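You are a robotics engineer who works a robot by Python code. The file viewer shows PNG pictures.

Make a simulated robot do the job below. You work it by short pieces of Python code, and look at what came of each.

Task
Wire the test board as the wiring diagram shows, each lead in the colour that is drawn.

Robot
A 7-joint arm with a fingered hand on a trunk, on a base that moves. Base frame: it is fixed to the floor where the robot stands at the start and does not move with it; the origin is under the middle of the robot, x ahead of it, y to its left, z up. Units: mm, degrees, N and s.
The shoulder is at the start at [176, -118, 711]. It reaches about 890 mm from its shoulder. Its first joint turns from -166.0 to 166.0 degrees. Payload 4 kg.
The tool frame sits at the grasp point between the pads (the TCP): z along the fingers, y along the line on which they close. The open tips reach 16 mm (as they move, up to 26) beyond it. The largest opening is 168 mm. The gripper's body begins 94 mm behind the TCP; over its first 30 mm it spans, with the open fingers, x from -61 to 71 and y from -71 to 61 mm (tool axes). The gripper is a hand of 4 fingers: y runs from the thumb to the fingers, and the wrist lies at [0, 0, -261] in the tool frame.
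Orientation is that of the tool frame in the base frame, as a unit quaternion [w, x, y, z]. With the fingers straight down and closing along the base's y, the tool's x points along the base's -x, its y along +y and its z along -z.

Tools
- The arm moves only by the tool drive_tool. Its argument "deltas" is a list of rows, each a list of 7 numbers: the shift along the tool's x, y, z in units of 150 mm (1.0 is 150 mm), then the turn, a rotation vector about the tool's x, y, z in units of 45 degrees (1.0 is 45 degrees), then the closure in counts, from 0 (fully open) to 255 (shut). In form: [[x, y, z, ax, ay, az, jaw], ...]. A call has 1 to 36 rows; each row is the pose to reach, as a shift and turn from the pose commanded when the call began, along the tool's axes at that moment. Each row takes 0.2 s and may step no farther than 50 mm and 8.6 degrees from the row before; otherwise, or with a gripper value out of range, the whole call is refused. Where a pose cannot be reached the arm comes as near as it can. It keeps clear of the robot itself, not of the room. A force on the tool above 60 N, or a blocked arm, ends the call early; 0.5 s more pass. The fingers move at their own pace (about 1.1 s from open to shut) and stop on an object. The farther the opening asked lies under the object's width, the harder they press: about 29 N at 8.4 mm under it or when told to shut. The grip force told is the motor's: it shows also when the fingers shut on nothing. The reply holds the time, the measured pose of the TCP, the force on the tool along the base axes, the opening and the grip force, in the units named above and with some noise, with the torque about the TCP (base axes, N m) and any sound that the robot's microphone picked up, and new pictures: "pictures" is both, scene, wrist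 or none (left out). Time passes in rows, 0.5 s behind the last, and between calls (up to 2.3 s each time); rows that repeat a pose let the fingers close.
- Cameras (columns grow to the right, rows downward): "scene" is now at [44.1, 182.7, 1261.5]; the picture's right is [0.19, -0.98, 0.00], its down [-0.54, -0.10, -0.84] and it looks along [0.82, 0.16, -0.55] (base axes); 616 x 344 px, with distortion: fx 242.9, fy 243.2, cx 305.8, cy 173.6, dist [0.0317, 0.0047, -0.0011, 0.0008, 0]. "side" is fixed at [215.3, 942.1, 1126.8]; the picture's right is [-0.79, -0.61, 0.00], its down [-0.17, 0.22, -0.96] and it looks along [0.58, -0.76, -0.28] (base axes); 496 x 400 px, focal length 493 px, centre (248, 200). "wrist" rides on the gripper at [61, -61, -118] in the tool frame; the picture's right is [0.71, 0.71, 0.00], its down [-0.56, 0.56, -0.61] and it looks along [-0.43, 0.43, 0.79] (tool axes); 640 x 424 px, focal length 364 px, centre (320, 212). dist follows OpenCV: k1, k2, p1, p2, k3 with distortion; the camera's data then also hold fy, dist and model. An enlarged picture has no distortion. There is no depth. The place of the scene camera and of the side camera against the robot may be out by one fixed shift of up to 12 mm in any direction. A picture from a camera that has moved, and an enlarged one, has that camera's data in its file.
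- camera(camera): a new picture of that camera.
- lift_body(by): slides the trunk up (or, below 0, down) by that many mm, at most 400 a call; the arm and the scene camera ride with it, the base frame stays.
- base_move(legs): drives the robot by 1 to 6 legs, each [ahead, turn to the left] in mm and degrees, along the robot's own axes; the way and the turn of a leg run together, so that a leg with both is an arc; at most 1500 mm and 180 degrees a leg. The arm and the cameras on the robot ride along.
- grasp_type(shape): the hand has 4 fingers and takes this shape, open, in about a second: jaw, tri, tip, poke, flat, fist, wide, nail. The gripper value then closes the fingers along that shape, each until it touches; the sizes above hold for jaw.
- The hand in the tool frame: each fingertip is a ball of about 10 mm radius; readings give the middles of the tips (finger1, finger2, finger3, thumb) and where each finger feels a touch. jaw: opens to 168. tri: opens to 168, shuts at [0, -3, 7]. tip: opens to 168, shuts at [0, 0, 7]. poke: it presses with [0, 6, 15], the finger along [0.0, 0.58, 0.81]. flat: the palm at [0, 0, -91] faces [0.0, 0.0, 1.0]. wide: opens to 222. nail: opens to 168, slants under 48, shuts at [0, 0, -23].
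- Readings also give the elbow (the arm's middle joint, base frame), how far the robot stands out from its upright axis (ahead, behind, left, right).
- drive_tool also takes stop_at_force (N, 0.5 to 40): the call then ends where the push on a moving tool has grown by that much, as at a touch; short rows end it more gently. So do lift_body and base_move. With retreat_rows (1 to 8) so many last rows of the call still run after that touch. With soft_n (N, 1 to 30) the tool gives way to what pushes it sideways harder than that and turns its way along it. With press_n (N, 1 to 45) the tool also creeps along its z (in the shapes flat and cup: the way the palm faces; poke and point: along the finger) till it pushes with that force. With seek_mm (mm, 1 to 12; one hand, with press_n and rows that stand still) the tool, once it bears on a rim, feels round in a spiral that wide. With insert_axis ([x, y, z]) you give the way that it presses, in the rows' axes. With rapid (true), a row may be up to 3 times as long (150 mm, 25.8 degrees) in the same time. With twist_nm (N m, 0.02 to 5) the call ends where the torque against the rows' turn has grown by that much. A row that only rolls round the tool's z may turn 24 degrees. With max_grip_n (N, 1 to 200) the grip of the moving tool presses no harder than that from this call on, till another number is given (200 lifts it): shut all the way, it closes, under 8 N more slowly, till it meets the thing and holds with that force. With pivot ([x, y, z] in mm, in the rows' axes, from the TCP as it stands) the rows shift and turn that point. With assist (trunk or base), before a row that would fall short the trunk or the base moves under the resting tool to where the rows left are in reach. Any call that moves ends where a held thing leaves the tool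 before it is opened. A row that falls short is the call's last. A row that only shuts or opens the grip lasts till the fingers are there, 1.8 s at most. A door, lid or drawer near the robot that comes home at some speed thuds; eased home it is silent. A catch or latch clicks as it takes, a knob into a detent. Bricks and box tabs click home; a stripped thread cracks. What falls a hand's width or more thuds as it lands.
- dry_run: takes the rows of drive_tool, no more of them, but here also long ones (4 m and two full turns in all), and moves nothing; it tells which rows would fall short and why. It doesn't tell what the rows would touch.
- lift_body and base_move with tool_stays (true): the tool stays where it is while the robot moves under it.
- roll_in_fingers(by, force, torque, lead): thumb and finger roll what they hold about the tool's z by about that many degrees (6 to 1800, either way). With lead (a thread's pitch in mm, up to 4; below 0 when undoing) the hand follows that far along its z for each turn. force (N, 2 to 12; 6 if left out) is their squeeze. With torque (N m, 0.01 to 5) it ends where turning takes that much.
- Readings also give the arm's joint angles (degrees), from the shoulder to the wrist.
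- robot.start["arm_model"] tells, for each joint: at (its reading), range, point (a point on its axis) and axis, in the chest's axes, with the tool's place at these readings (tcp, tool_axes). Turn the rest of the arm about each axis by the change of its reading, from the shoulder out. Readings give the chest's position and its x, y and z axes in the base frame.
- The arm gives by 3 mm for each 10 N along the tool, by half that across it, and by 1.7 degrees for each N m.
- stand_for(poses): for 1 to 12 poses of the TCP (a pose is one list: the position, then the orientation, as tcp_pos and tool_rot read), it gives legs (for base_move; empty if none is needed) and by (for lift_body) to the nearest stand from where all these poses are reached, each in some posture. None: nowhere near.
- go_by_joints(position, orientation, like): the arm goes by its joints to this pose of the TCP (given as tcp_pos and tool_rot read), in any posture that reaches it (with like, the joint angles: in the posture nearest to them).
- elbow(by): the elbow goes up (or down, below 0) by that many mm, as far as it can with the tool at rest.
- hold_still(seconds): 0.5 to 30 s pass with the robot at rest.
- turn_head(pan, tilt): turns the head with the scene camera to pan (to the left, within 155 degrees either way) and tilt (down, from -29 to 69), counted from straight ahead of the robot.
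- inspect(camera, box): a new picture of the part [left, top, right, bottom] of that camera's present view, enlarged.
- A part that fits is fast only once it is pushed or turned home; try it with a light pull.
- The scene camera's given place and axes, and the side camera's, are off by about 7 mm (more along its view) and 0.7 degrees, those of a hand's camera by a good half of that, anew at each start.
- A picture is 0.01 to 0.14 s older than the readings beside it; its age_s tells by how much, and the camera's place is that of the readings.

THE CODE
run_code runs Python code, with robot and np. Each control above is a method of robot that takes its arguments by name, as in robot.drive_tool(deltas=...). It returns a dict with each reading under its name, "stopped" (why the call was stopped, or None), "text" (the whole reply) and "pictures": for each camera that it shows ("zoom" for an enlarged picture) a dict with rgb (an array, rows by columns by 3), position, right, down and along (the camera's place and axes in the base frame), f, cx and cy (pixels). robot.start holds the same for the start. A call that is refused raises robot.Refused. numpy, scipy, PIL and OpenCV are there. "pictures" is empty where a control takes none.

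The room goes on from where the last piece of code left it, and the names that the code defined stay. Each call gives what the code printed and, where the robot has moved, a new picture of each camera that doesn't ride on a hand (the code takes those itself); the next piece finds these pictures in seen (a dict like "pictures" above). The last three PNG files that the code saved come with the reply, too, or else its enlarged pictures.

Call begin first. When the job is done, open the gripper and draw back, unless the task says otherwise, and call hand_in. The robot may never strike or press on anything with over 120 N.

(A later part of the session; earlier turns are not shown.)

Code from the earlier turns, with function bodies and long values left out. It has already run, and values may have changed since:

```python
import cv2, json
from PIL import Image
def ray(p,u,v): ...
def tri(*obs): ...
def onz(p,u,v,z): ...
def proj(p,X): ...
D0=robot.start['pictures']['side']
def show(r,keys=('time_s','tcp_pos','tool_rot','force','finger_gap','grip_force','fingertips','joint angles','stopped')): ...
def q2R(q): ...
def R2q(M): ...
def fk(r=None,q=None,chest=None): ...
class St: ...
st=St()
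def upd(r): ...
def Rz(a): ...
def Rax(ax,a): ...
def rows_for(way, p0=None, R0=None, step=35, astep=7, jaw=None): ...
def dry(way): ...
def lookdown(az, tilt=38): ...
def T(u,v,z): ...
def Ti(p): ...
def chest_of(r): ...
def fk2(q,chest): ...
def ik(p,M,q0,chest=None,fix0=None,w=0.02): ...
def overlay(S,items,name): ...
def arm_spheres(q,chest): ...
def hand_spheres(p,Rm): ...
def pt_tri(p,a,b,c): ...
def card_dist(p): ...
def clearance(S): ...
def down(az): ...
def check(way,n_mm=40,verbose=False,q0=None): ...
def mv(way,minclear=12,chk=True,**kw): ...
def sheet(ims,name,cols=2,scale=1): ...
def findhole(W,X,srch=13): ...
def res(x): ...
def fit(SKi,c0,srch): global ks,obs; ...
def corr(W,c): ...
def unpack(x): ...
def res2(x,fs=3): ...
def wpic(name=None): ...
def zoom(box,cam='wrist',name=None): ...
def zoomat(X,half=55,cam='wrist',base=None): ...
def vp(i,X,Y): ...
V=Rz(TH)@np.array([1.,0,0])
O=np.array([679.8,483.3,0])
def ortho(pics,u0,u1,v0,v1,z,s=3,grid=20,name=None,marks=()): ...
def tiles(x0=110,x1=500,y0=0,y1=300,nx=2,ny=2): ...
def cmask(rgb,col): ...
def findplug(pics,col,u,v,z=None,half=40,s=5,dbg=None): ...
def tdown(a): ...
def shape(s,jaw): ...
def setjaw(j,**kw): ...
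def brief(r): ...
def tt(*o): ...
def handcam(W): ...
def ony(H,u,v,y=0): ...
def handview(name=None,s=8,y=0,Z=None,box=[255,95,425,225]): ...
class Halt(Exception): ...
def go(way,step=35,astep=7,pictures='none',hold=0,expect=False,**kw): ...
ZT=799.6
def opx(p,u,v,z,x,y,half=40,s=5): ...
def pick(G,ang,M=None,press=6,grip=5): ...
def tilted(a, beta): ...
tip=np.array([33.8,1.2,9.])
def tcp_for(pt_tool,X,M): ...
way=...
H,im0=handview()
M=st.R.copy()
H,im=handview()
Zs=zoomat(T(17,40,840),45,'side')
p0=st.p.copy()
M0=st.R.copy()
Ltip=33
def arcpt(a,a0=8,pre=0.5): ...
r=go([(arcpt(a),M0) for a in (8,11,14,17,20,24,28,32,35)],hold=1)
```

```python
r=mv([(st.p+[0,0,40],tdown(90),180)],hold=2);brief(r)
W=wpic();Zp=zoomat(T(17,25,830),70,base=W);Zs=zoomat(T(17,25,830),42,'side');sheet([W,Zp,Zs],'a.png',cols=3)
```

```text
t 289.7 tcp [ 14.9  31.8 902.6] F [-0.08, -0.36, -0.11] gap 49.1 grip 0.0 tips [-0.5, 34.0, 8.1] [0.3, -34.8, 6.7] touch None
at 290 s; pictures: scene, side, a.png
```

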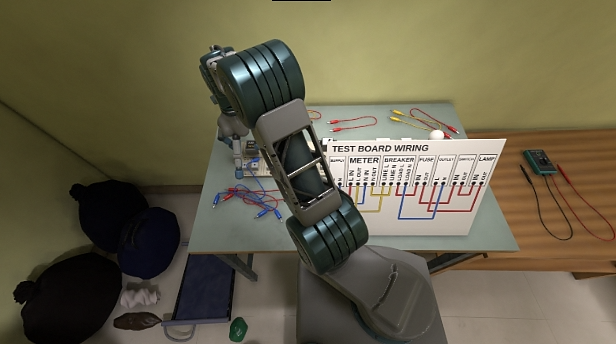

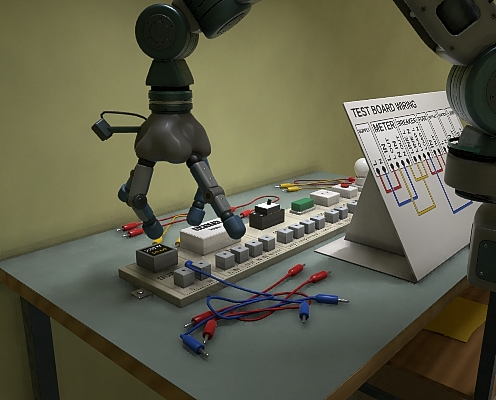

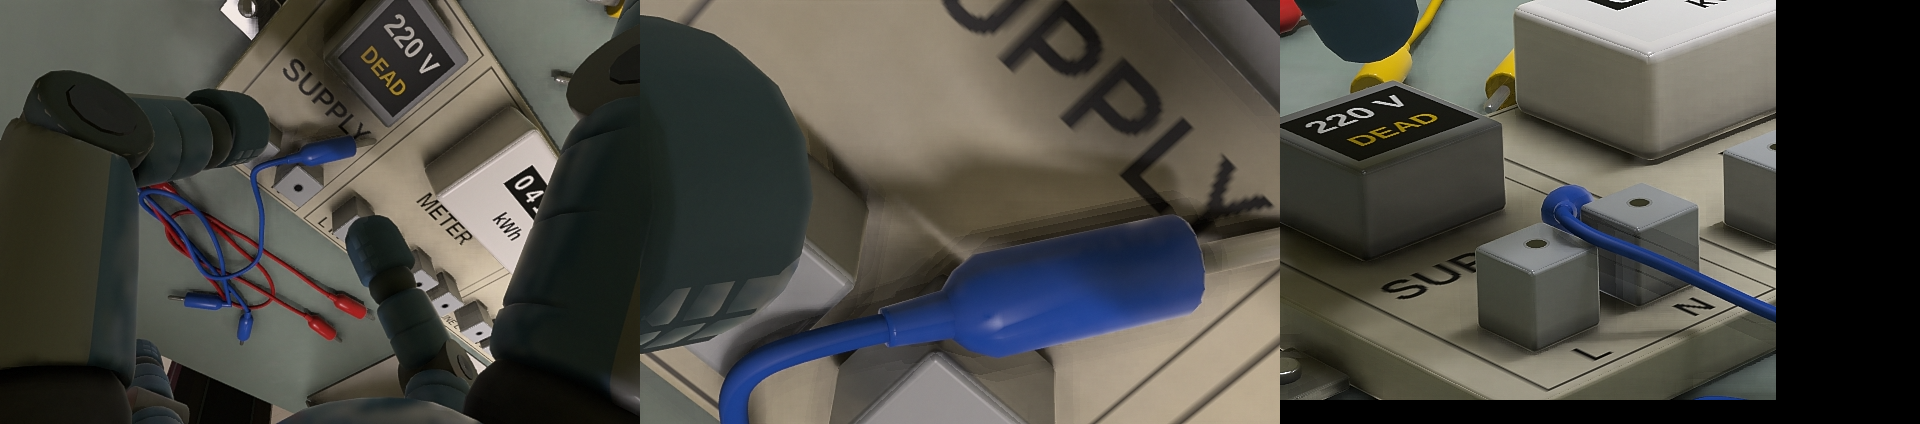

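```python
Za=zoomat(T(30,28,826),75,base=W)
r=mv([(T(25,30,915),tdown(200),100)],hold=2)
Wb=wpic();Zb=zoomat(T(30,28,826),70,base=Wb);sheet([Za,Zb],'a.png')
```

```text
at 293 s; pictures: scene, side, a.png
```

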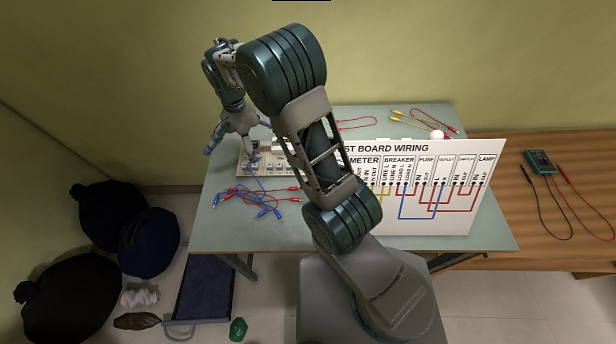

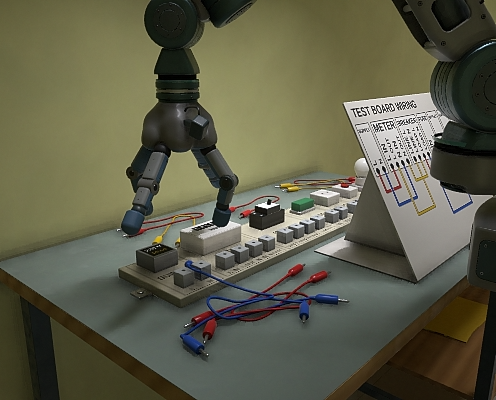

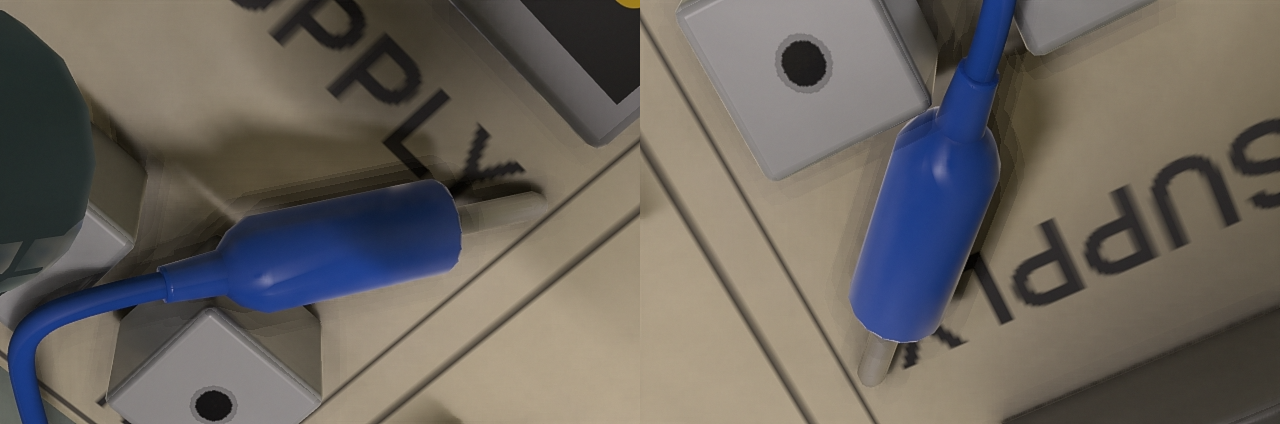

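```python
a,e1=tt((Za,537,208),(Zb,235,376));b,e2=tt((Za,164,284),(Zb,337,72));h,e3=tt((Za,213,405),(Zb,163,62))
print(a,e1,b,e2,h,e3,np.linalg.norm(a-b))
d=(a-b)/np.linalg.norm(a-b);print(np.degrees(np.arctan2(d[1],d[0])),np.degrees(np.arcsin(-d[2])))
for s_ in (25,30,35): print(s_,a-d*s_)
```

```text
[ 53.4  47.  818.2] [0.5, 0.5] [ 18.8  10.3 837.2] [0.0, 0.0] [ 36.1   1.  837.3] [0.1, 0.1] 53.86059163405479
46.69476252157338 20.695370168837243
25 [ 37.3  30.  827. ]
30 [ 34.1  26.6 828.8]
35 [ 30.9  23.2 830.6]
at 293 s; pictures: none, as the robot has not moved
```

```python
r=mv([(T(40,-150,1010),tdown(225),0)],hold=2)
pics=tiles()
ortho(pics,-140,280,-230,60,804,s=3,name='a.png')
```

```text
at 295 s; pictures: scene, side, a.png
```

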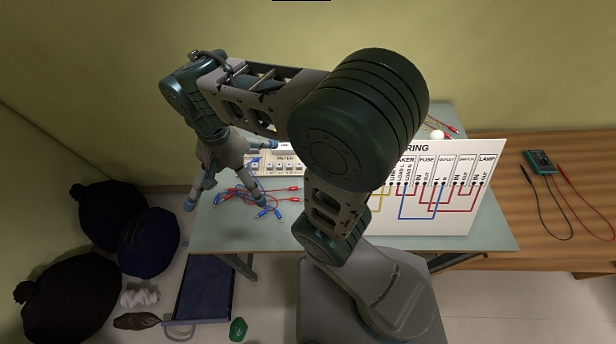

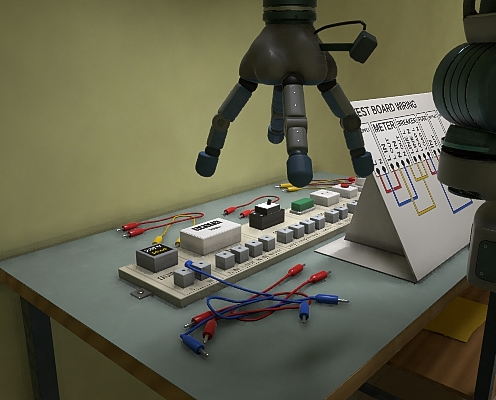

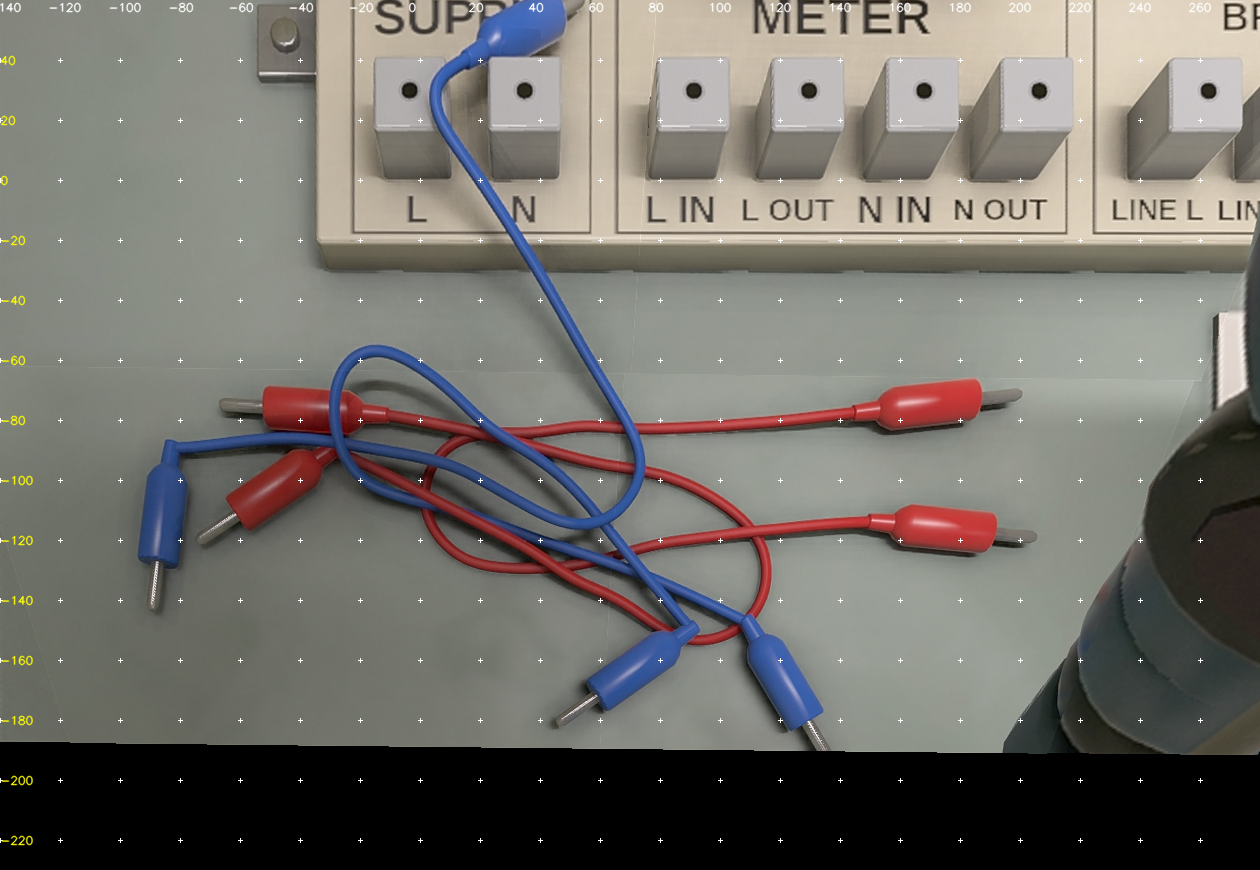

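```python
def locate(col,u,v,ang,hz=885,z=None,name=None):
    z=ZT+7 if z is None else z
    r=mv([(T(u,v,max(hz,min(st.p[2],930))),tdown(ang),st.jaw),(T(u,v,hz),tdown(ang),150)],hold=2)
    W=wpic();Zp=zoomat(T(u,v,z),70,base=W);pl=findplug([W,Zp],col,u,v,z=z)
    print('F',pl['F'],'ang',round(pl['ang'],1),'w',round(pl['w'],1));pl['W']=W;pl['Z']=Zp
    if name: sheet([pl['im'],W],name)
    return pl
pl=locate('b',-86,-112,-94,name='a.png')
```

```text
F [ -85.5 -129.3] ang -98.4 w 12.2
at 298 s; pictures: scene, side, a.png
```

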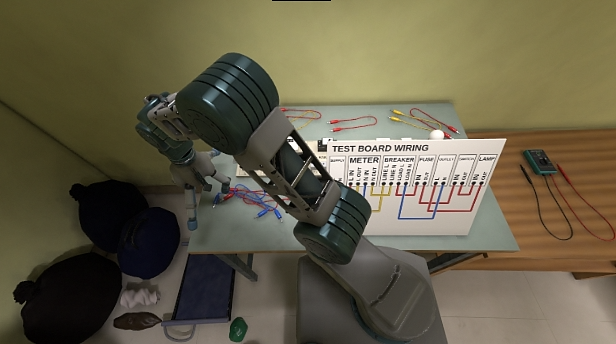

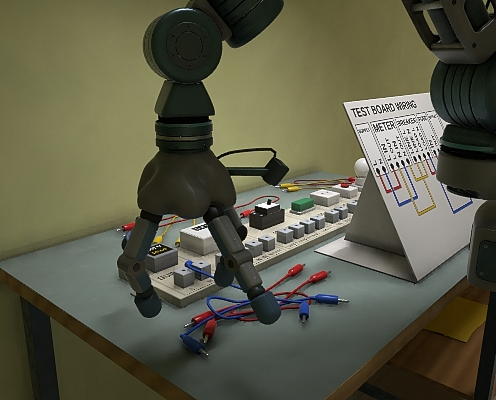

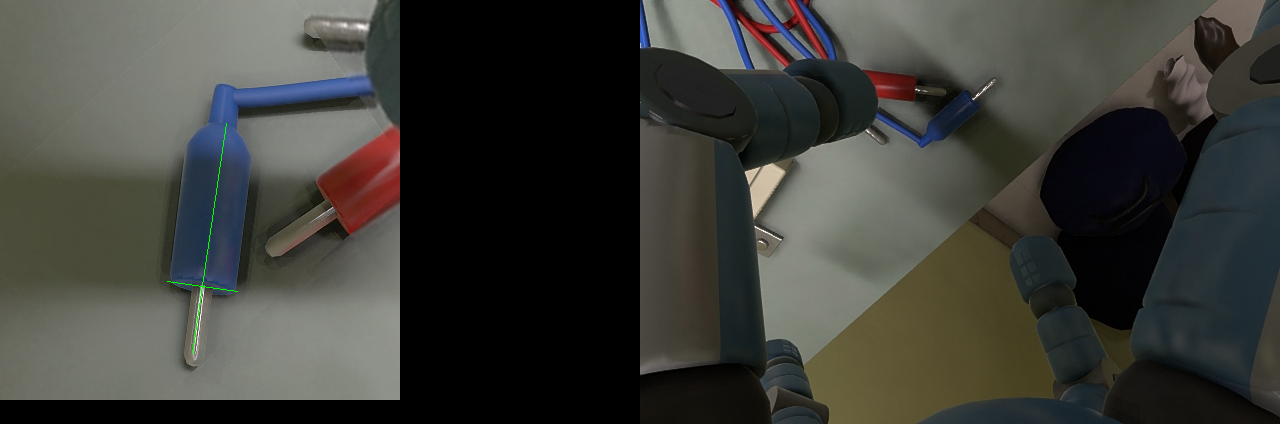

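```python
pl=locate('b',70,-168,-145,name='a.png')
G=pl['F']-pl['d']*18;M=tdown(pl['ang'])
def refine(p,M,tol=0.7,n=3):
    for i in range(n):
        if np.linalg.norm(st.p-p)<tol: break
        go([(p,M)],hold=1)
    return st.r
r=mv([(T(*G,850),M,220),(T(*G,830),M,220)],hold=2);refine(T(*G,830),M);brief(st.r)
r=go([(T(*G,810),M)],step=4,stop_at_force=2.5,expect=True);brief(r)
r=setjaw(220,press_n=6,n=4,max_grip_n=200)
for j in (234,240,245,250):
    r=setjaw(j,n=4);print(j,end=' ');brief(r);print(r['fingertips'][0],r['fingertips'][2])
H,im=handview('b.png')
```

```text
F [  57.4 -172.4] ang -145.0 w 12.7
t 303.6 tcp [  72.4 -161.1  830. ] F [-0.3, 0.5, 1.0] gap 22.9 grip 0.0 tips [-0.7, 20.9, 5.9] [-0.3, -21.6, 7.0] touch None 
t 305.1 tcp [  70.9 -161.8  819.7] F [0.4, 0.1, 1.2] gap 22.8 grip 0.1 tips [-0.5, 21.1, 6.5] [-0.3, -21.6, 7.0] touch None 
234 t 308.0 tcp [  74.1 -162.7  819.2] F [-0.06, 0.01, 4.59] gap 16.9 grip 5.0 tips [0.2, 5.4, 1.5] [0.1, -8.5, 2.5] touch [None, [0.4, 1.6, 7.8], None, [-0.3, -4.7, 6.4]] 
[105.2, -0.1, 1.1] [-104.4, 0.2, 2.5]
240 t 309.1 tcp [  73.6 -161.5  817.7] F [-0.45, -0.23, 5.11] gap 17.6 grip 4.6 tips [-0.2, 10.3, 3.4] [-0.1, -11.3, 3.5] touch [None, [0.1, 3.8, 8.4], None, [-0.2, -6.5, 8.4]] 
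[116.5, 0.0, -6.9] [-116.4, 0.6, -5.9]
245 t 310.1 tcp [  73.6 -161.7  817.9] F [-0.46, -0.5, 5.78] gap 16.1 grip 4.5 tips [-0.2, 10.3, 3.4] [0.2, -11.8, 4.0] touch [None, [0.4, 4.0, 9.5], None, [0.1, -7.0, 8.6]] 
[116.5, 0.0, -6.9] [-119.6, -0.4, -8.8]
250 t 311.1 tcp [  73.6 -161.7  817.9] F [-0.52, -0.37, 5.62] gap 16.1 grip 5.6 tips [-0.2, 10.3, 3.4] [0.2, -11.8, 4.0] touch [None, [0.1, 3.9, 9.9], None, [0.3, -7.6, 9.1]] 
[116.5, 0.0, -6.9] [-119.6, -0.4, -8.8]
at 311 s; pictures: scene, side, a.png, b.png
```

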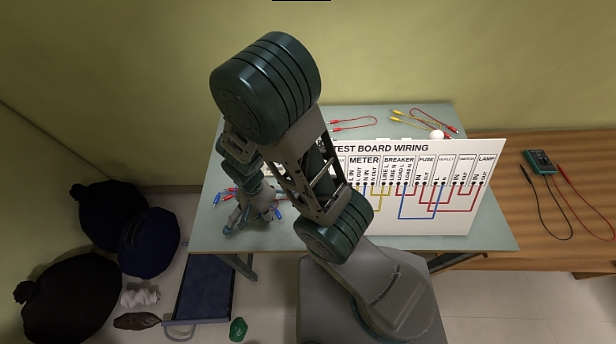

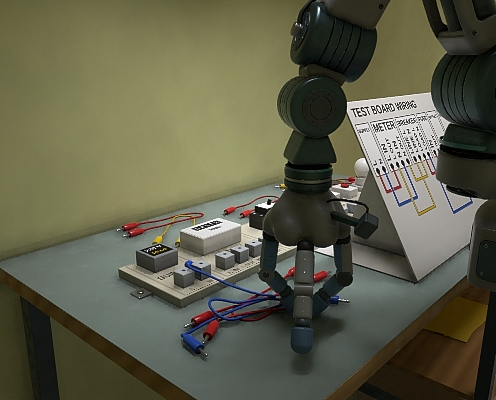

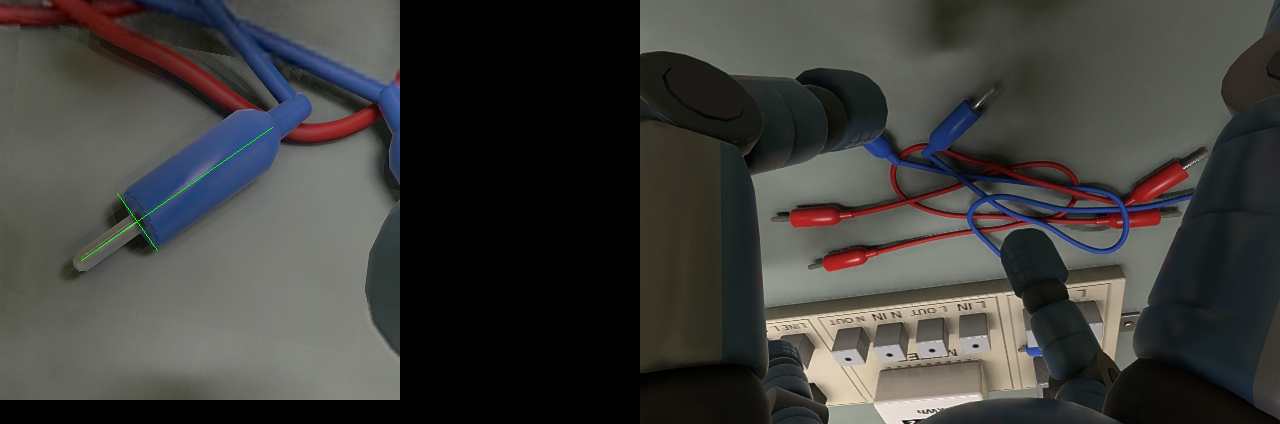

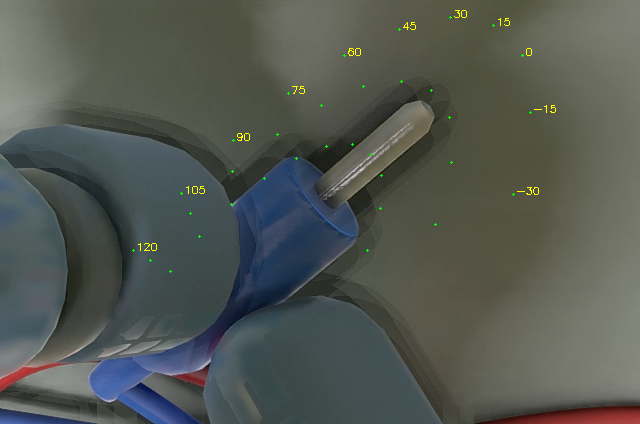

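```python
r=setjaw(215);r=mv([(st.p+[0,0,70],None)])
Cs=np.array(D0['position']);Pq=T(0,-130,960);dv=Pq-Cs;dv/=np.linalg.norm(dv)
xx=Rz(13)@(-dv);zz=np.array([0,0,-1.]);zz=zz-xx*(zz@xx);zz/=np.linalg.norm(zz);Mq=np.array([xx,np.cross(zz,xx),zz]).T
r=mv([(Pq,Mq,232)],hold=2);brief(r)
Zs=zoomat(st.p+st.R@[0,0,-5],42,'side')
def planeview(Z,p,M,half=45,s=10,ax=(1,2),off=0):
    a,b=np.meshgrid(np.arange(-half,half,1/s),np.arange(-half,half*0.6,1/s))
    n=3-ax[0]-ax[1]
    X=p+a[...,None]*M[:,ax[0]]+b[...,None]*M[:,ax[1]]+off*M[:,n]
    d=X-Z['position'];k=d@Z['along'];x=Z['cx']+Z['f']*(d@Z['right'])/k-.5;y=Z['cy']+Z['f']*(d@Z['down'])/k-.5
    im=cv2.remap(Z['rgb'],x.astype(np.float32),y.astype(np.float32),cv2.INTER_CUBIC);im=np.clip((im/255.)**0.6*255,0,255).astype(np.uint8)
    for t in range(-40,41,5):
        for t2 in range(-40,26,5): cv2.drawMarker(im,(int((t+half)*s),int((t2+half)*s)),(0,255,0) if t and t2 else (255,0,0),cv2.MARKER_CROSS,5,1)
    return im
Image.fromarray(planeview(Zs,st.p,st.R)).save('a.png')
```

```text
t 315.6 tcp [   1.2 -129.2  958.3] F [-0.22, 0.04, 1.03] gap 15.8 grip 0.1 tips [0.1, 16.8, 6.9] [0.5, -17.4, 5.3] touch None
at 316 s; pictures: scene, side, a.png
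```

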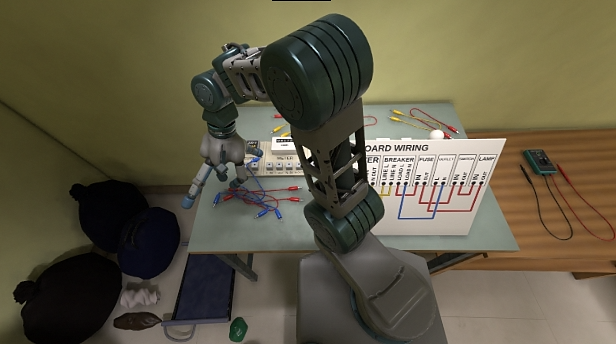

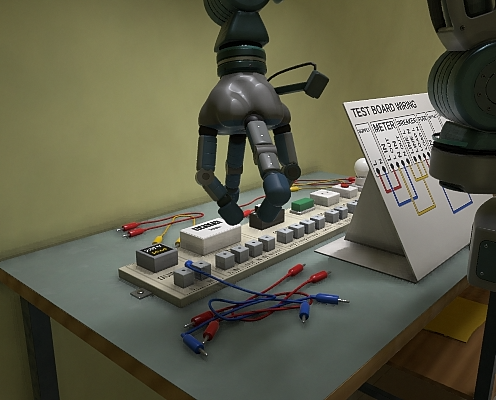

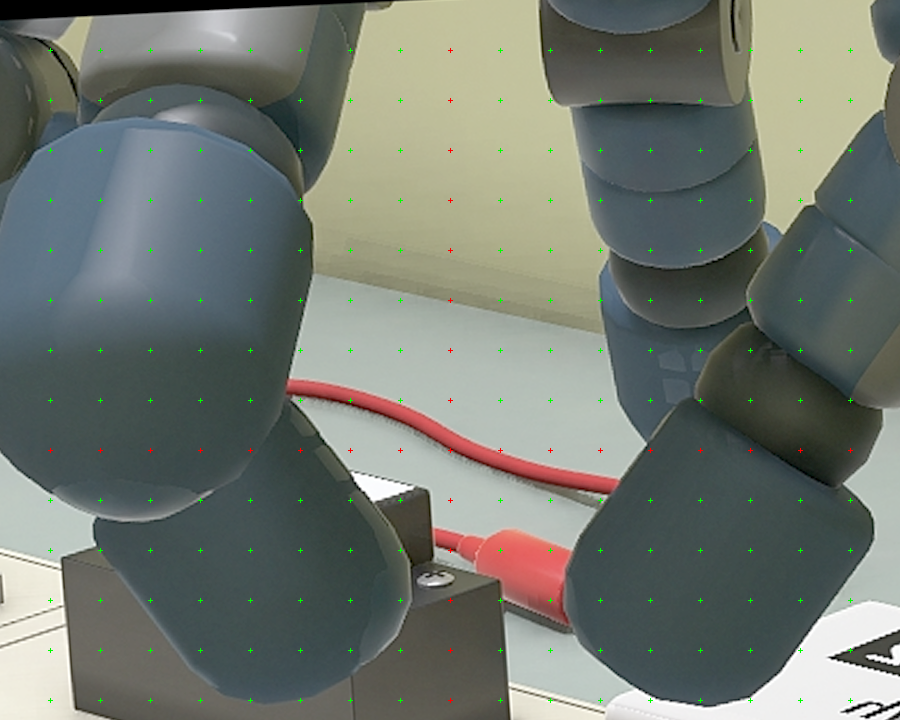

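```python
r=mv([(T(100,-110,930),tdown(-90),150),(T(160,-80,900),tdown(6))])
pl=locate('r',170,-75,6,name='a.png')
def pick(pl,s=19,press=2.5,grip=3,M=None,jaw=222):
    G=pl['F']-pl['d']*s;M=tdown(pl['ang']) if M is None else M
    r=mv([(T(*G,850),M,jaw),(T(*G,828),M,jaw)],hold=1,max_grip_n=200);refine(T(*G,828),M)
    r=go([(T(*G,810),M)],step=4,stop_at_force=2.0,expect=True);brief(r)
    r=setjaw(jaw,press_n=press,n=4);brief(r)
    r=setjaw(255,max_grip_n=grip,n=6);brief(r)
    r=go([(st.p+[0,0,12],None)],step=6,hold=1);brief(r)
    return r
r=pick(pl)
H,im0=handview()
r=setjaw(255,max_grip_n=12,n=4);brief(r);print(r['fingertips'])
H,im=handview();sheet([im0,im],'b.png')
```

```text
Traceback (most recent call last):
  File "code52", line 2, in <module>
    r=mv([(T(100,-110,930),tdown(-90),150),(T(160,-80,900),tdown(6))])
  File "code18", line 18, in mv
    if c['clear'][0]<minclear or c['err']>3: raise RuntimeError(str(c))
                                             ^^^^^^^^^^^^^^^^^^^^^^^^^^
RuntimeError: {'clear': (3, 'outer-card'), 'err': np.float64(0.0), 'lim': 10, 'q': [-9.0, -40.0, 4.0, 136.0, -0.0, 39.0, -137.0]}
at 316 s; pictures: none, as the robot has not moved
```

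```python
r=mv([(T(60,-90,930),tdown(-90),150),(T(80,-75,900),tdown(6)),(T(160,-75,890),None)])
pl=locate('r',170,-75,6,name='a.png')
def pick(pl,s=19,press=2.5,grip=3,M=None,jaw=222):
    G=pl['F']-pl['d']*s;M=tdown(pl['ang']) if M is None else M
    r=mv([(T(*G,850),M,jaw),(T(*G,828),M,jaw)],hold=1,max_grip_n=200);refine(T(*G,828),M)
    r=go([(T(*G,810),M)],step=4,stop_at_force=2.0,expect=True);brief(r)
    r=setjaw(jaw,press_n=press,n=4);brief(r)
    r=setjaw(255,max_grip_n=grip,n=6);brief(r)
    r=go([(st.p+[0,0,12],None)],step=6,hold=1);brief(r)
    return r
r=pick(pl)
H,im0=handview()
r=setjaw(255,max_grip_n=12,n=4);brief(r);print(r['fingertips'])
H,im=handview();sheet([im0,im],'b.png')
```

```text
F [184.4 -75.5] ang 5.6 w 13.5
t 326.2 tcp [165.2 -77.6 819. ] F [0.2, 0.9, 3.1] gap 21.5 grip 0.0 tips [0.4, 20.4, 7.1] [-0.1, -20.4, 6.8] touch [None, None, None, [-1.4, -20.7, 17.4]] 
t 327.2 tcp [165.2 -77.9 818.9] F [-0.3, 0.29, 2.25] gap 22.1 grip 0.1 tips [0.4, 20.4, 7.1] [-0.1, -20.4, 6.8] touch [None, None, None, [-0.6, -20.7, 18.0]] 
t 328.9 tcp [165.3 -77.6 819.3] F [0.11, 0.09, 2.42] gap 5.5 grip 2.5 tips [-0.2, 12.7, 7.1] [-0.2, -12.9, 6.6] touch [None, [0.2, 6.2, 9.8], None, [-1.0, -8.1, 11.7]] 
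t 329.7 tcp [166.2 -77.7 829.3] F [-0.7, 0.0, 0.1] gap 5.5 grip 2.9 tips [-0.2, 12.7, 7.1] [-0.2, -12.9, 6.6] touch [None, [0.0, 6.0, 10.6], None, [-0.5, -6.8, 10.3]] 
t 330.8 tcp [166.1 -77.5 829.1] F [-0.16, -0.2, -0.14] gap 4.6 grip 5.2 tips [-1.0, 12.5, 7.0] [0.0, -11.9, 7.0] touch [None, [0.4, 6.4, 9.8], None, [0.3, -6.1, 10.1]] 
[[111.8, 0.2, -3.3], [-1.0, 12.5, 7.0], [-116.4, -0.4, -5.8], [0.0, -11.9, 7.0]]
at 331 s; pictures: scene, side, a.png, b.png
```

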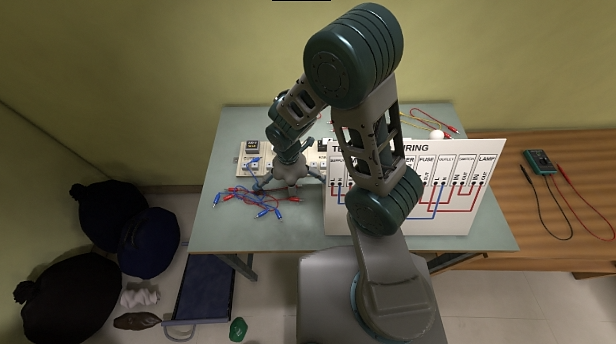

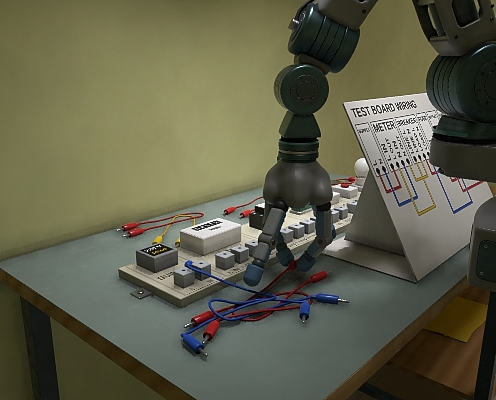

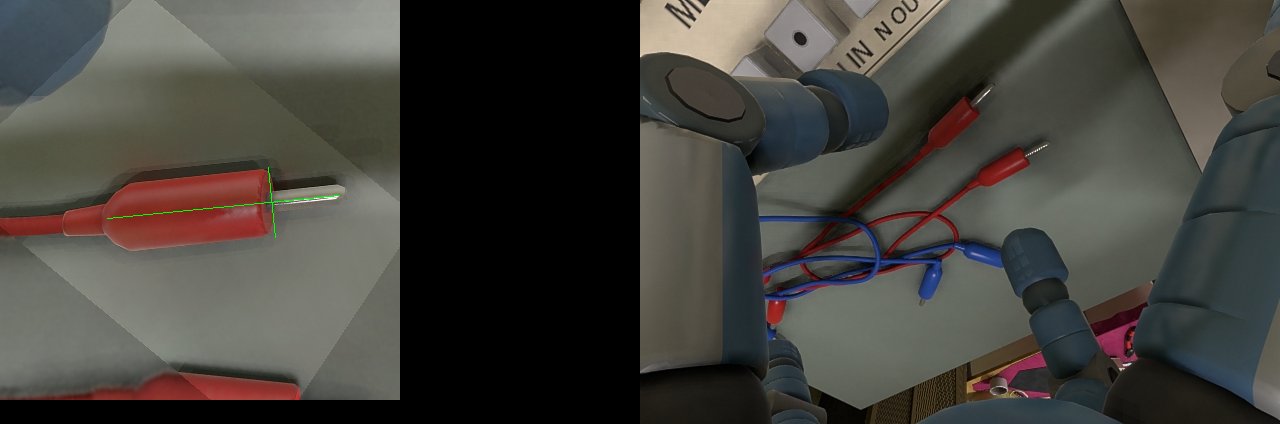

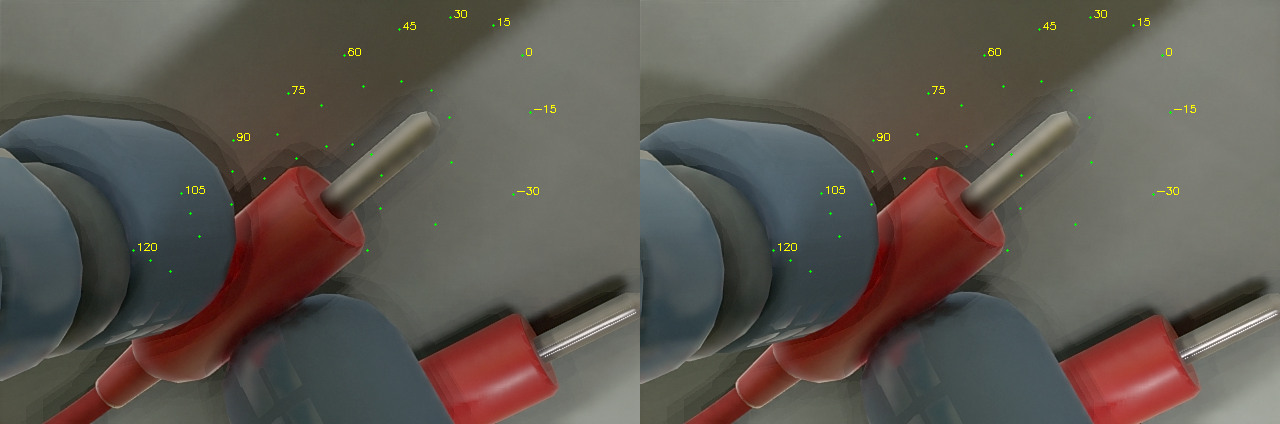

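```python
M=tdown(pl['ang'])
r=go([(st.p+[0,0,-14],M)],step=3,stop_at_force=2.0,expect=True);brief(r)
r=setjaw(222,max_grip_n=200);brief(r)
r=setjaw(222,press_n=10,n=6);brief(r);print(np.round(Ti(O+st.R[:,2]*100),1))
r=setjaw(255,press_n=10,max_grip_n=5,n=8);brief(r)
r=go([(st.p+[0,0,14],None)],step=6,hold=1);brief(r)
H,im0=handview()
r=setjaw(255,max_grip_n=15,n=4);brief(r);print(r['fingertips'])
H,im=handview();sheet([im0,im],'b.png')
```

```text
t 332.4 tcp [166.3 -78.  819.1] F [-0.4, -0.3, 1.3] gap 4.9 grip 5.3 tips [-1.0, 12.5, 7.0] [0.0, -11.9, 7.0] touch [None, [0.1, 5.4, 9.8], None, [-0.4, -6.2, 9.9]] 
t 333.8 tcp [166.4 -78.1 818.9] F [0.17, -0.06, 0.64] gap 21.5 grip 0.1 tips [0.4, 21.1, 7.5] [-0.4, -20.5, 6.7] touch None 
t 335.2 tcp [165.4 -78.3 817.2] F [-0.44, -0.41, 9.1] gap 22.7 grip 0.0 tips [0.7, 20.8, 5.8] [0.3, -19.9, 6.5] touch [None, [2.7, 20.4, 17.2], None, [1.8, -21.7, 16.6]] 
[  -0.7   -0.2 -100. ]
t 337.3 tcp [165.7 -77.7 817.3] F [0.29, -0.41, 9.25] gap 10.6 grip 5.0 tips [0.3, 13.4, 5.9] [-0.9, -11.7, 5.5] touch [None, [2.2, 10.4, 12.4], None, [0.8, -9.0, 13.2]] 
t 338.5 tcp [166.1 -76.6 826.7] F [-0.7, -0.2, -0.2] gap 9.9 grip 5.0 tips [0.3, 13.4, 5.9] [-0.9, -11.7, 5.5] touch [None, [-0.3, 6.3, 8.6], None, [-0.2, -4.8, 10.1]] 
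t 339.5 tcp [166.1 -76.6 826.6] F [-0.15, -0.07, -0.11] gap 9.9 grip 4.8 tips [0.3, 13.4, 5.9] [-0.9, -11.7, 5.5] touch [None, [-0.3, 5.8, 9.6], None, [-0.4, -4.9, 9.0]] 
[[117.4, 0.5, -6.5], [0.3, 13.4, 5.9], [-112.8, -0.5, -3.8], [-0.9, -11.7, 5.5]]
at 340 s; pictures: scene, side, b.png
```

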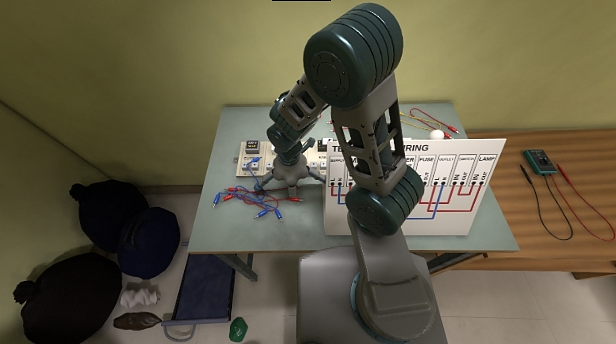

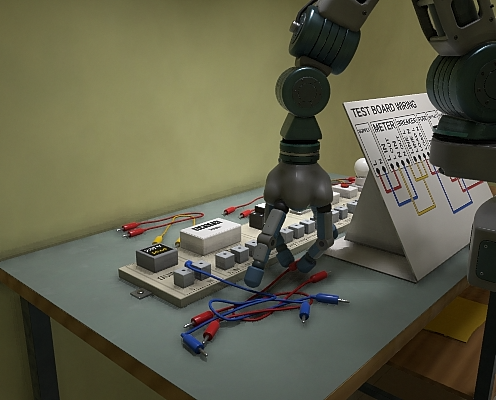

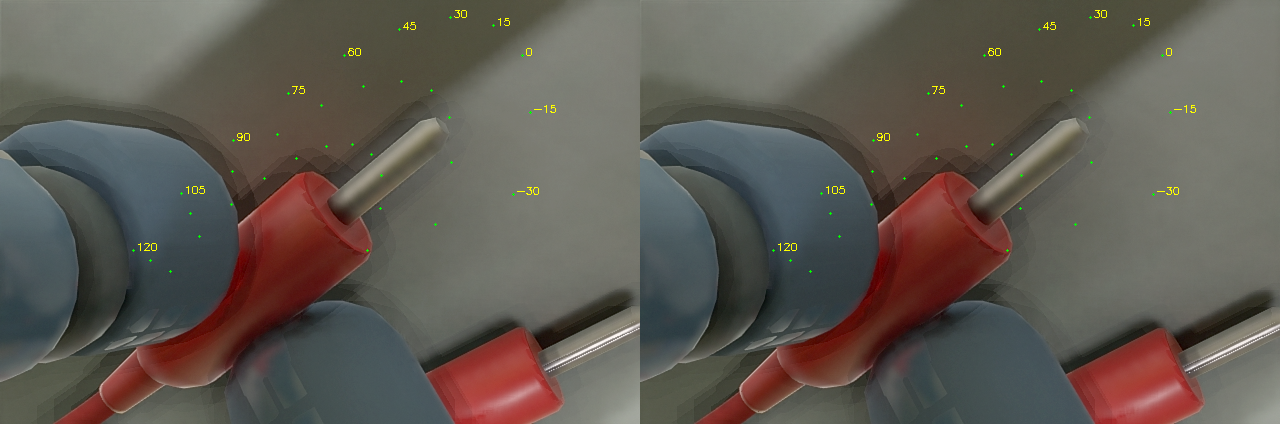

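```python
print(ony(H,438,125),ony(H,340,210),ony(H,110,400))
M=tdown(20)
r=mv([(T(150,-70,880),M),(T(153,0,880),M),(T(153,0,864),M)],step=15,hold=1,max_grip_n=5);refine(T(153,0,864),M);brief(st.r)
r=go([(T(153,0,850),M)],step=2,stop_at_force=1.5,expect=True);brief(r)
H,im0=handview()
r=setjaw(255,max_grip_n=2,n=3);brief(r)
r=setjaw(255,press_n=6,n=8);brief(r)
H,im=handview();Zs=zoomat(T(153,0,845),42,'side');sheet([im0,im,Zs],'b.png',cols=3)
```

```text
[33.4  0.   9.5] [18.6  0.   9.1] [-22.6  -0.   10.3]
t 343.9 tcp [154.7  -0.4 866.2] F [-1.0, -0.5, -0.4] gap 10.0 grip 4.7 tips [0.3, 13.4, 5.9] [-0.9, -11.7, 5.5] touch [None, [-0.6, 6.2, 8.9], None, [-0.5, -4.7, 9.3]] 
t 345.9 tcp [153.    1.9 854.1] F [-0.3, -1.4, 0.9] gap 10.2 grip 5.3 tips [0.3, 13.4, 5.9] [-0.9, -11.7, 5.5] touch [None, [0.2, 5.7, 9.2], None, [-0.2, -5.5, 9.1]] 
t 346.9 tcp [153.    2.  854.4] F [0.16, -0.27, 1.24] gap 9.7 grip 2.2 tips [-0.3, 14.0, 6.4] [-0.8, -13.0, 6.1] touch [None, [-1.0, 5.8, 8.7], None, [0.4, -4.6, 9.1]] 
t 348.6 tcp [152.9   2.1 853.9] F [0.03, -0.11, 4.76] gap 10.1 grip 2.0 tips [-0.3, 12.2, 5.3] [-0.8, -13.0, 6.1] touch [None, [2.3, 10.1, 13.1], None, [-0.8, -6.3, 11.0]]
at 349 s; pictures: scene, side, b.png
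```

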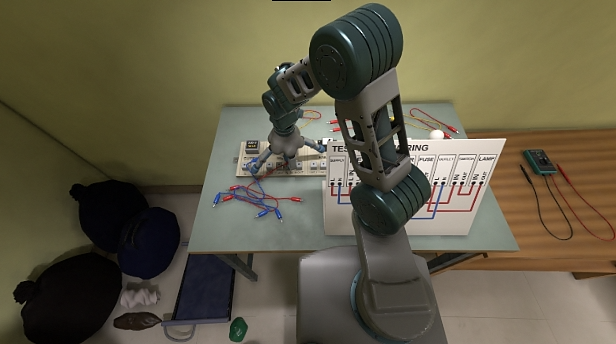

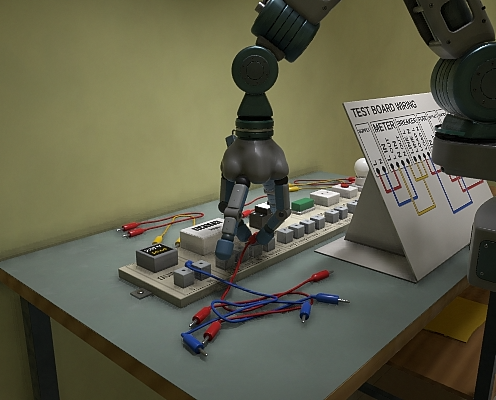

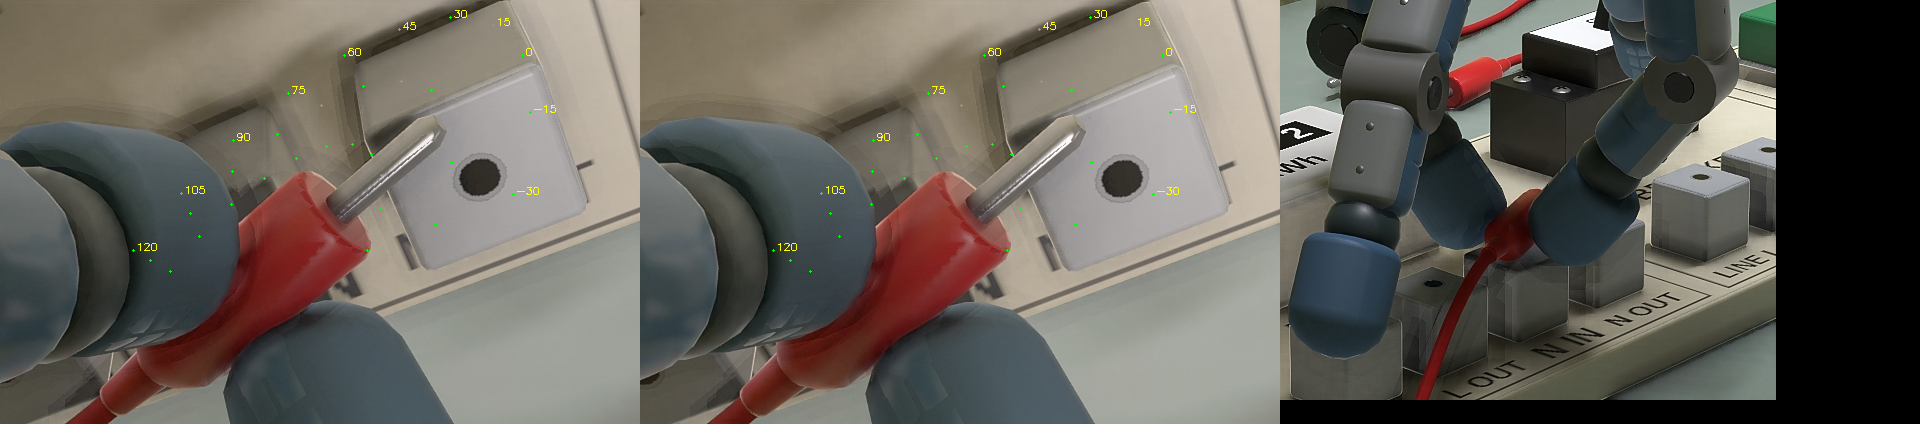

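```python
r=go([(st.p+[0,0,2],None),(T(153,0,856),M)],step=2,hold=1,max_grip_n=4);brief(r)
r=setjaw(226);brief(r)
H,im0=handview()
r=go([(T(153,0,851),M)],step=1.5,stop_at_force=2,expect=True,hold=1);brief(r)
r=setjaw(255,max_grip_n=5,n=6);brief(r)
r=go([(st.p+[0,0,8],None)],step=4,hold=1);brief(r)
r=setjaw(255,max_grip_n=20,n=4);brief(r);print(r['fingertips'])
H,im=handview();Zs=zoomat(T(153,0,845),42,'side');sheet([im0,im,Zs],'b.png',cols=3)
```

```text
t 349.8 tcp [154.2  -0.5 855.4] F [-0.3, -0.3, 0.0] gap 10.2 grip 4.2 tips [0.5, 14.5, 6.2] [0.0, -12.0, 6.2] touch [None, [0.1, 7.1, 8.5], None, [-0.1, -4.9, 9.1]] 
t 351.3 tcp [153.8  -1.8 852.7] F [0.0, -0.15, 0.24] gap 20.0 grip 0.0 tips [0.5, 19.8, 6.4] [0.1, -18.3, 6.9] touch None 
t 352.1 tcp [153.   -0.5 853.8] F [-0.5, 0.7, -0.1] gap 20.1 grip 0.1 tips [0.5, 19.8, 6.4] [0.1, -18.3, 6.9] touch None 
t 354.1 tcp [152.8   1.1 854.3] F [0.13, -0.2, 1.7] gap 6.9 grip 4.5 tips [0.1, 14.1, 7.1] [0.1, -13.4, 6.9] touch [None, [-0.9, 8.9, 8.8], None, [-1.7, -8.1, 11.1]] 
t 354.9 tcp [153.2   1.  861.2] F [-0.1, 0.0, -0.2] gap 6.9 grip 4.9 tips [0.1, 14.1, 7.1] [0.1, -13.4, 6.9] touch [None, [-0.8, 6.6, 5.2], None, [0.8, -5.9, 7.9]] 
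t 355.8 tcp [153.5   1.  861. ] F [-0.22, 0.32, -0.23] gap 7.8 grip 20.1 tips [-0.1, 12.7, 5.7] [0.3, -12.4, 6.6] touch [None, [0.7, 7.0, 6.4], None, [-0.6, -5.4, 7.4]] 
[[99.3, -0.5, 5.3], [-0.1, 12.7, 5.7], [-98.8, -0.4, 3.5], [0.3, -12.4, 6.6]]
at 356 s; pictures: scene, side, b.png
```

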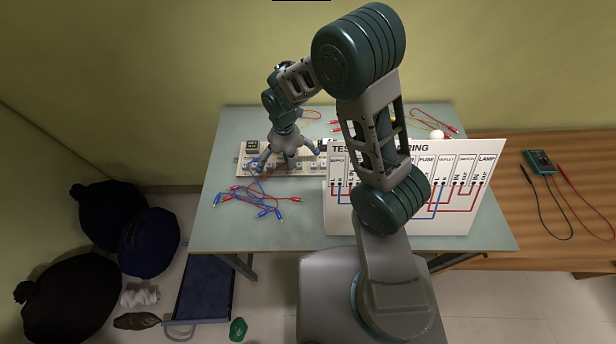

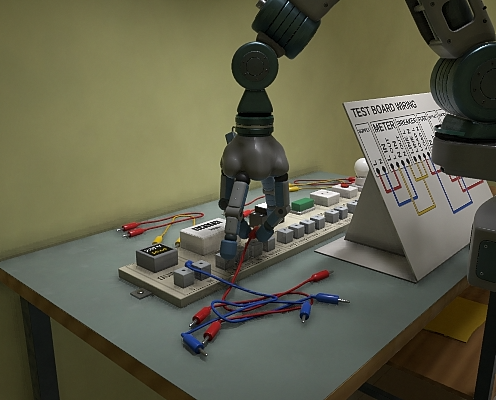

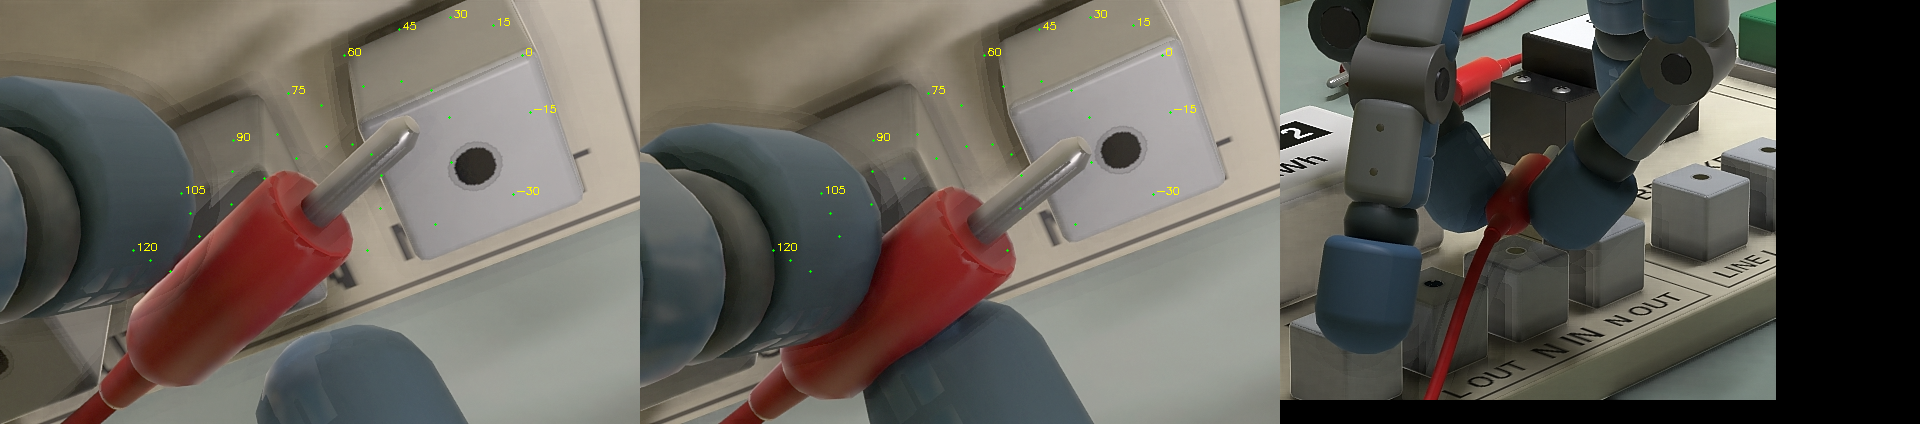

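```python
print(ony(H,442,145),ony(H,340,232),ony(H,118,403))
M=tdown(-90)
way=[(T(153,0,885),None),(T(190,-20,885),tdown(-40)),(T(237.6,-21,885),M),(T(237.6,-21,862),M)]
print(check(way))
r=mv(way,step=20,hold=1);refine(T(237.6,-21,862),M);brief(st.r)
r=setjaw(255,max_grip_n=8,n=3)
H,im0=handview()
r=go([(T(237.6,-21,845),M)],step=2,stop_at_force=8,hold=1);brief(r)
H,im=handview();Zs=zoomat(T(237,-20,840),42,'side');sheet([im0,im,Zs],'b.png',cols=3)
```

```text
[33.3 -0.   4.8] [18.3  0.   4.5] [-20.6  -0.    7.9]
{'clear': (-20, 'cam-card'), 'err': np.float64(0.0), 'lim': 9, 'q': [-10.0, -16.0, 11.0, 138.0, -0.0, 31.0, -63.0]}
Traceback (most recent call last):
  File "code57", line 6, in <module>
    r=mv(way,step=20,hold=1);refine(T(237.6,-21,862),M);brief(st.r)
  File "code18", line 18, in mv
    if c['clear'][0]<minclear or c['err']>3: raise RuntimeError(str(c))
                                             ^^^^^^^^^^^^^^^^^^^^^^^^^^
RuntimeError: {'clear': (-20, 'cam-card'), 'err': np.float64(0.0), 'lim': 9, 'q': [-10.0, -16.0, 11.0, 138.0, -0.0, 31.0, -63.0]}
at 356 s; pictures: none, as the robot has not moved
```

```python
M=tilted(-90,14);Pp=np.array([0,0,6.])
way=[(T(150,0,885),None),(T(140,-20,885),tdown(-40)),(tcp_for(Pp,T(153,-21,875),M),M),(tcp_for(Pp,T(153,-21,850),M),M)]
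print(check(way))
r=mv(way,step=20,hold=1);refine(way[-1][0],M);brief(st.r)
r=setjaw(255,max_grip_n=8,n=3)
H,im0=handview()
r=go([(tcp_for(Pp,T(153,-21,835),M),M)],step=2,stop_at_force=8,hold=1,expect=True);brief(r)
H,im=handview();Zs=zoomat(T(153,-20,840),42,'side');sheet([im0,im,Zs],'b.png',cols=3)
```

```text
{'clear': (4, 'cam-card'), 'err': np.float64(0.0), 'lim': 5, 'q': [-23.0, -23.0, 12.0, 142.0, 10.0, 16.0, -48.0]}
Traceback (most recent call last):
  File "code58", line 5, in <module>
    r=mv(way,step=20,hold=1);refine(way[-1][0],M);brief(st.r)
  File "code18", line 18, in mv
    if c['clear'][0]<minclear or c['err']>3: raise RuntimeError(str(c))
                                             ^^^^^^^^^^^^^^^^^^^^^^^^^^
RuntimeError: {'clear': (4, 'cam-card'), 'err': np.float64(0.0), 'lim': 5, 'q': [-23.0, -23.0, 12.0, 142.0, 10.0, 16.0, -48.0]}
at 356 s; pictures: none, as the robot has not moved
```

```python
u0=118.8
way=[(T(140,0,885),None),(T(115,-20,885),tdown(-40)),(tcp_for(Pp,T(u0,-21,875),M),M),(tcp_for(Pp,T(u0,-21,850),M),M)]
print(check(way))
r=mv(way,step=20,hold=1);refine(way[-1][0],M);brief(st.r)
r=setjaw(255,max_grip_n=8,n=3)
H,im0=handview()
r=go([(tcp_for(Pp,T(u0,-21,835),M),M)],step=2,stop_at_force=8,hold=1,expect=True);brief(r)
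H,im=handview();Zs=zoomat(T(u0,-20,840),42,'side');sheet([im0,im,Zs],'b.png',cols=3)
```

```text
{'clear': (33, 'cam-card'), 'err': np.float64(0.0), 'lim': 10, 'q': [-26.0, -24.0, 15.0, 137.0, 11.0, 18.0, -45.0]}
t 362.4 tcp [118.1 -20.8 856.1] F [-0.3, -0.3, -1.2] gap 7.8 grip 19.8 tips [-0.1, 12.7, 5.7] [0.3, -12.4, 6.6] touch [None, [0.0, 7.0, 6.2], None, [-0.4, -5.7, 7.0]] 
t 365.6 tcp [119.2 -23.  841.6] F [-1.5, -0.2, 1.1] gap 6.8 grip 8.1 tips [0.4, 11.1, 5.0] [0.1, -10.0, 6.0] touch [None, [1.1, 7.5, 4.8], None, [0.7, -5.1, 6.0]]
at 366 s; pictures: scene, side, b.png
```

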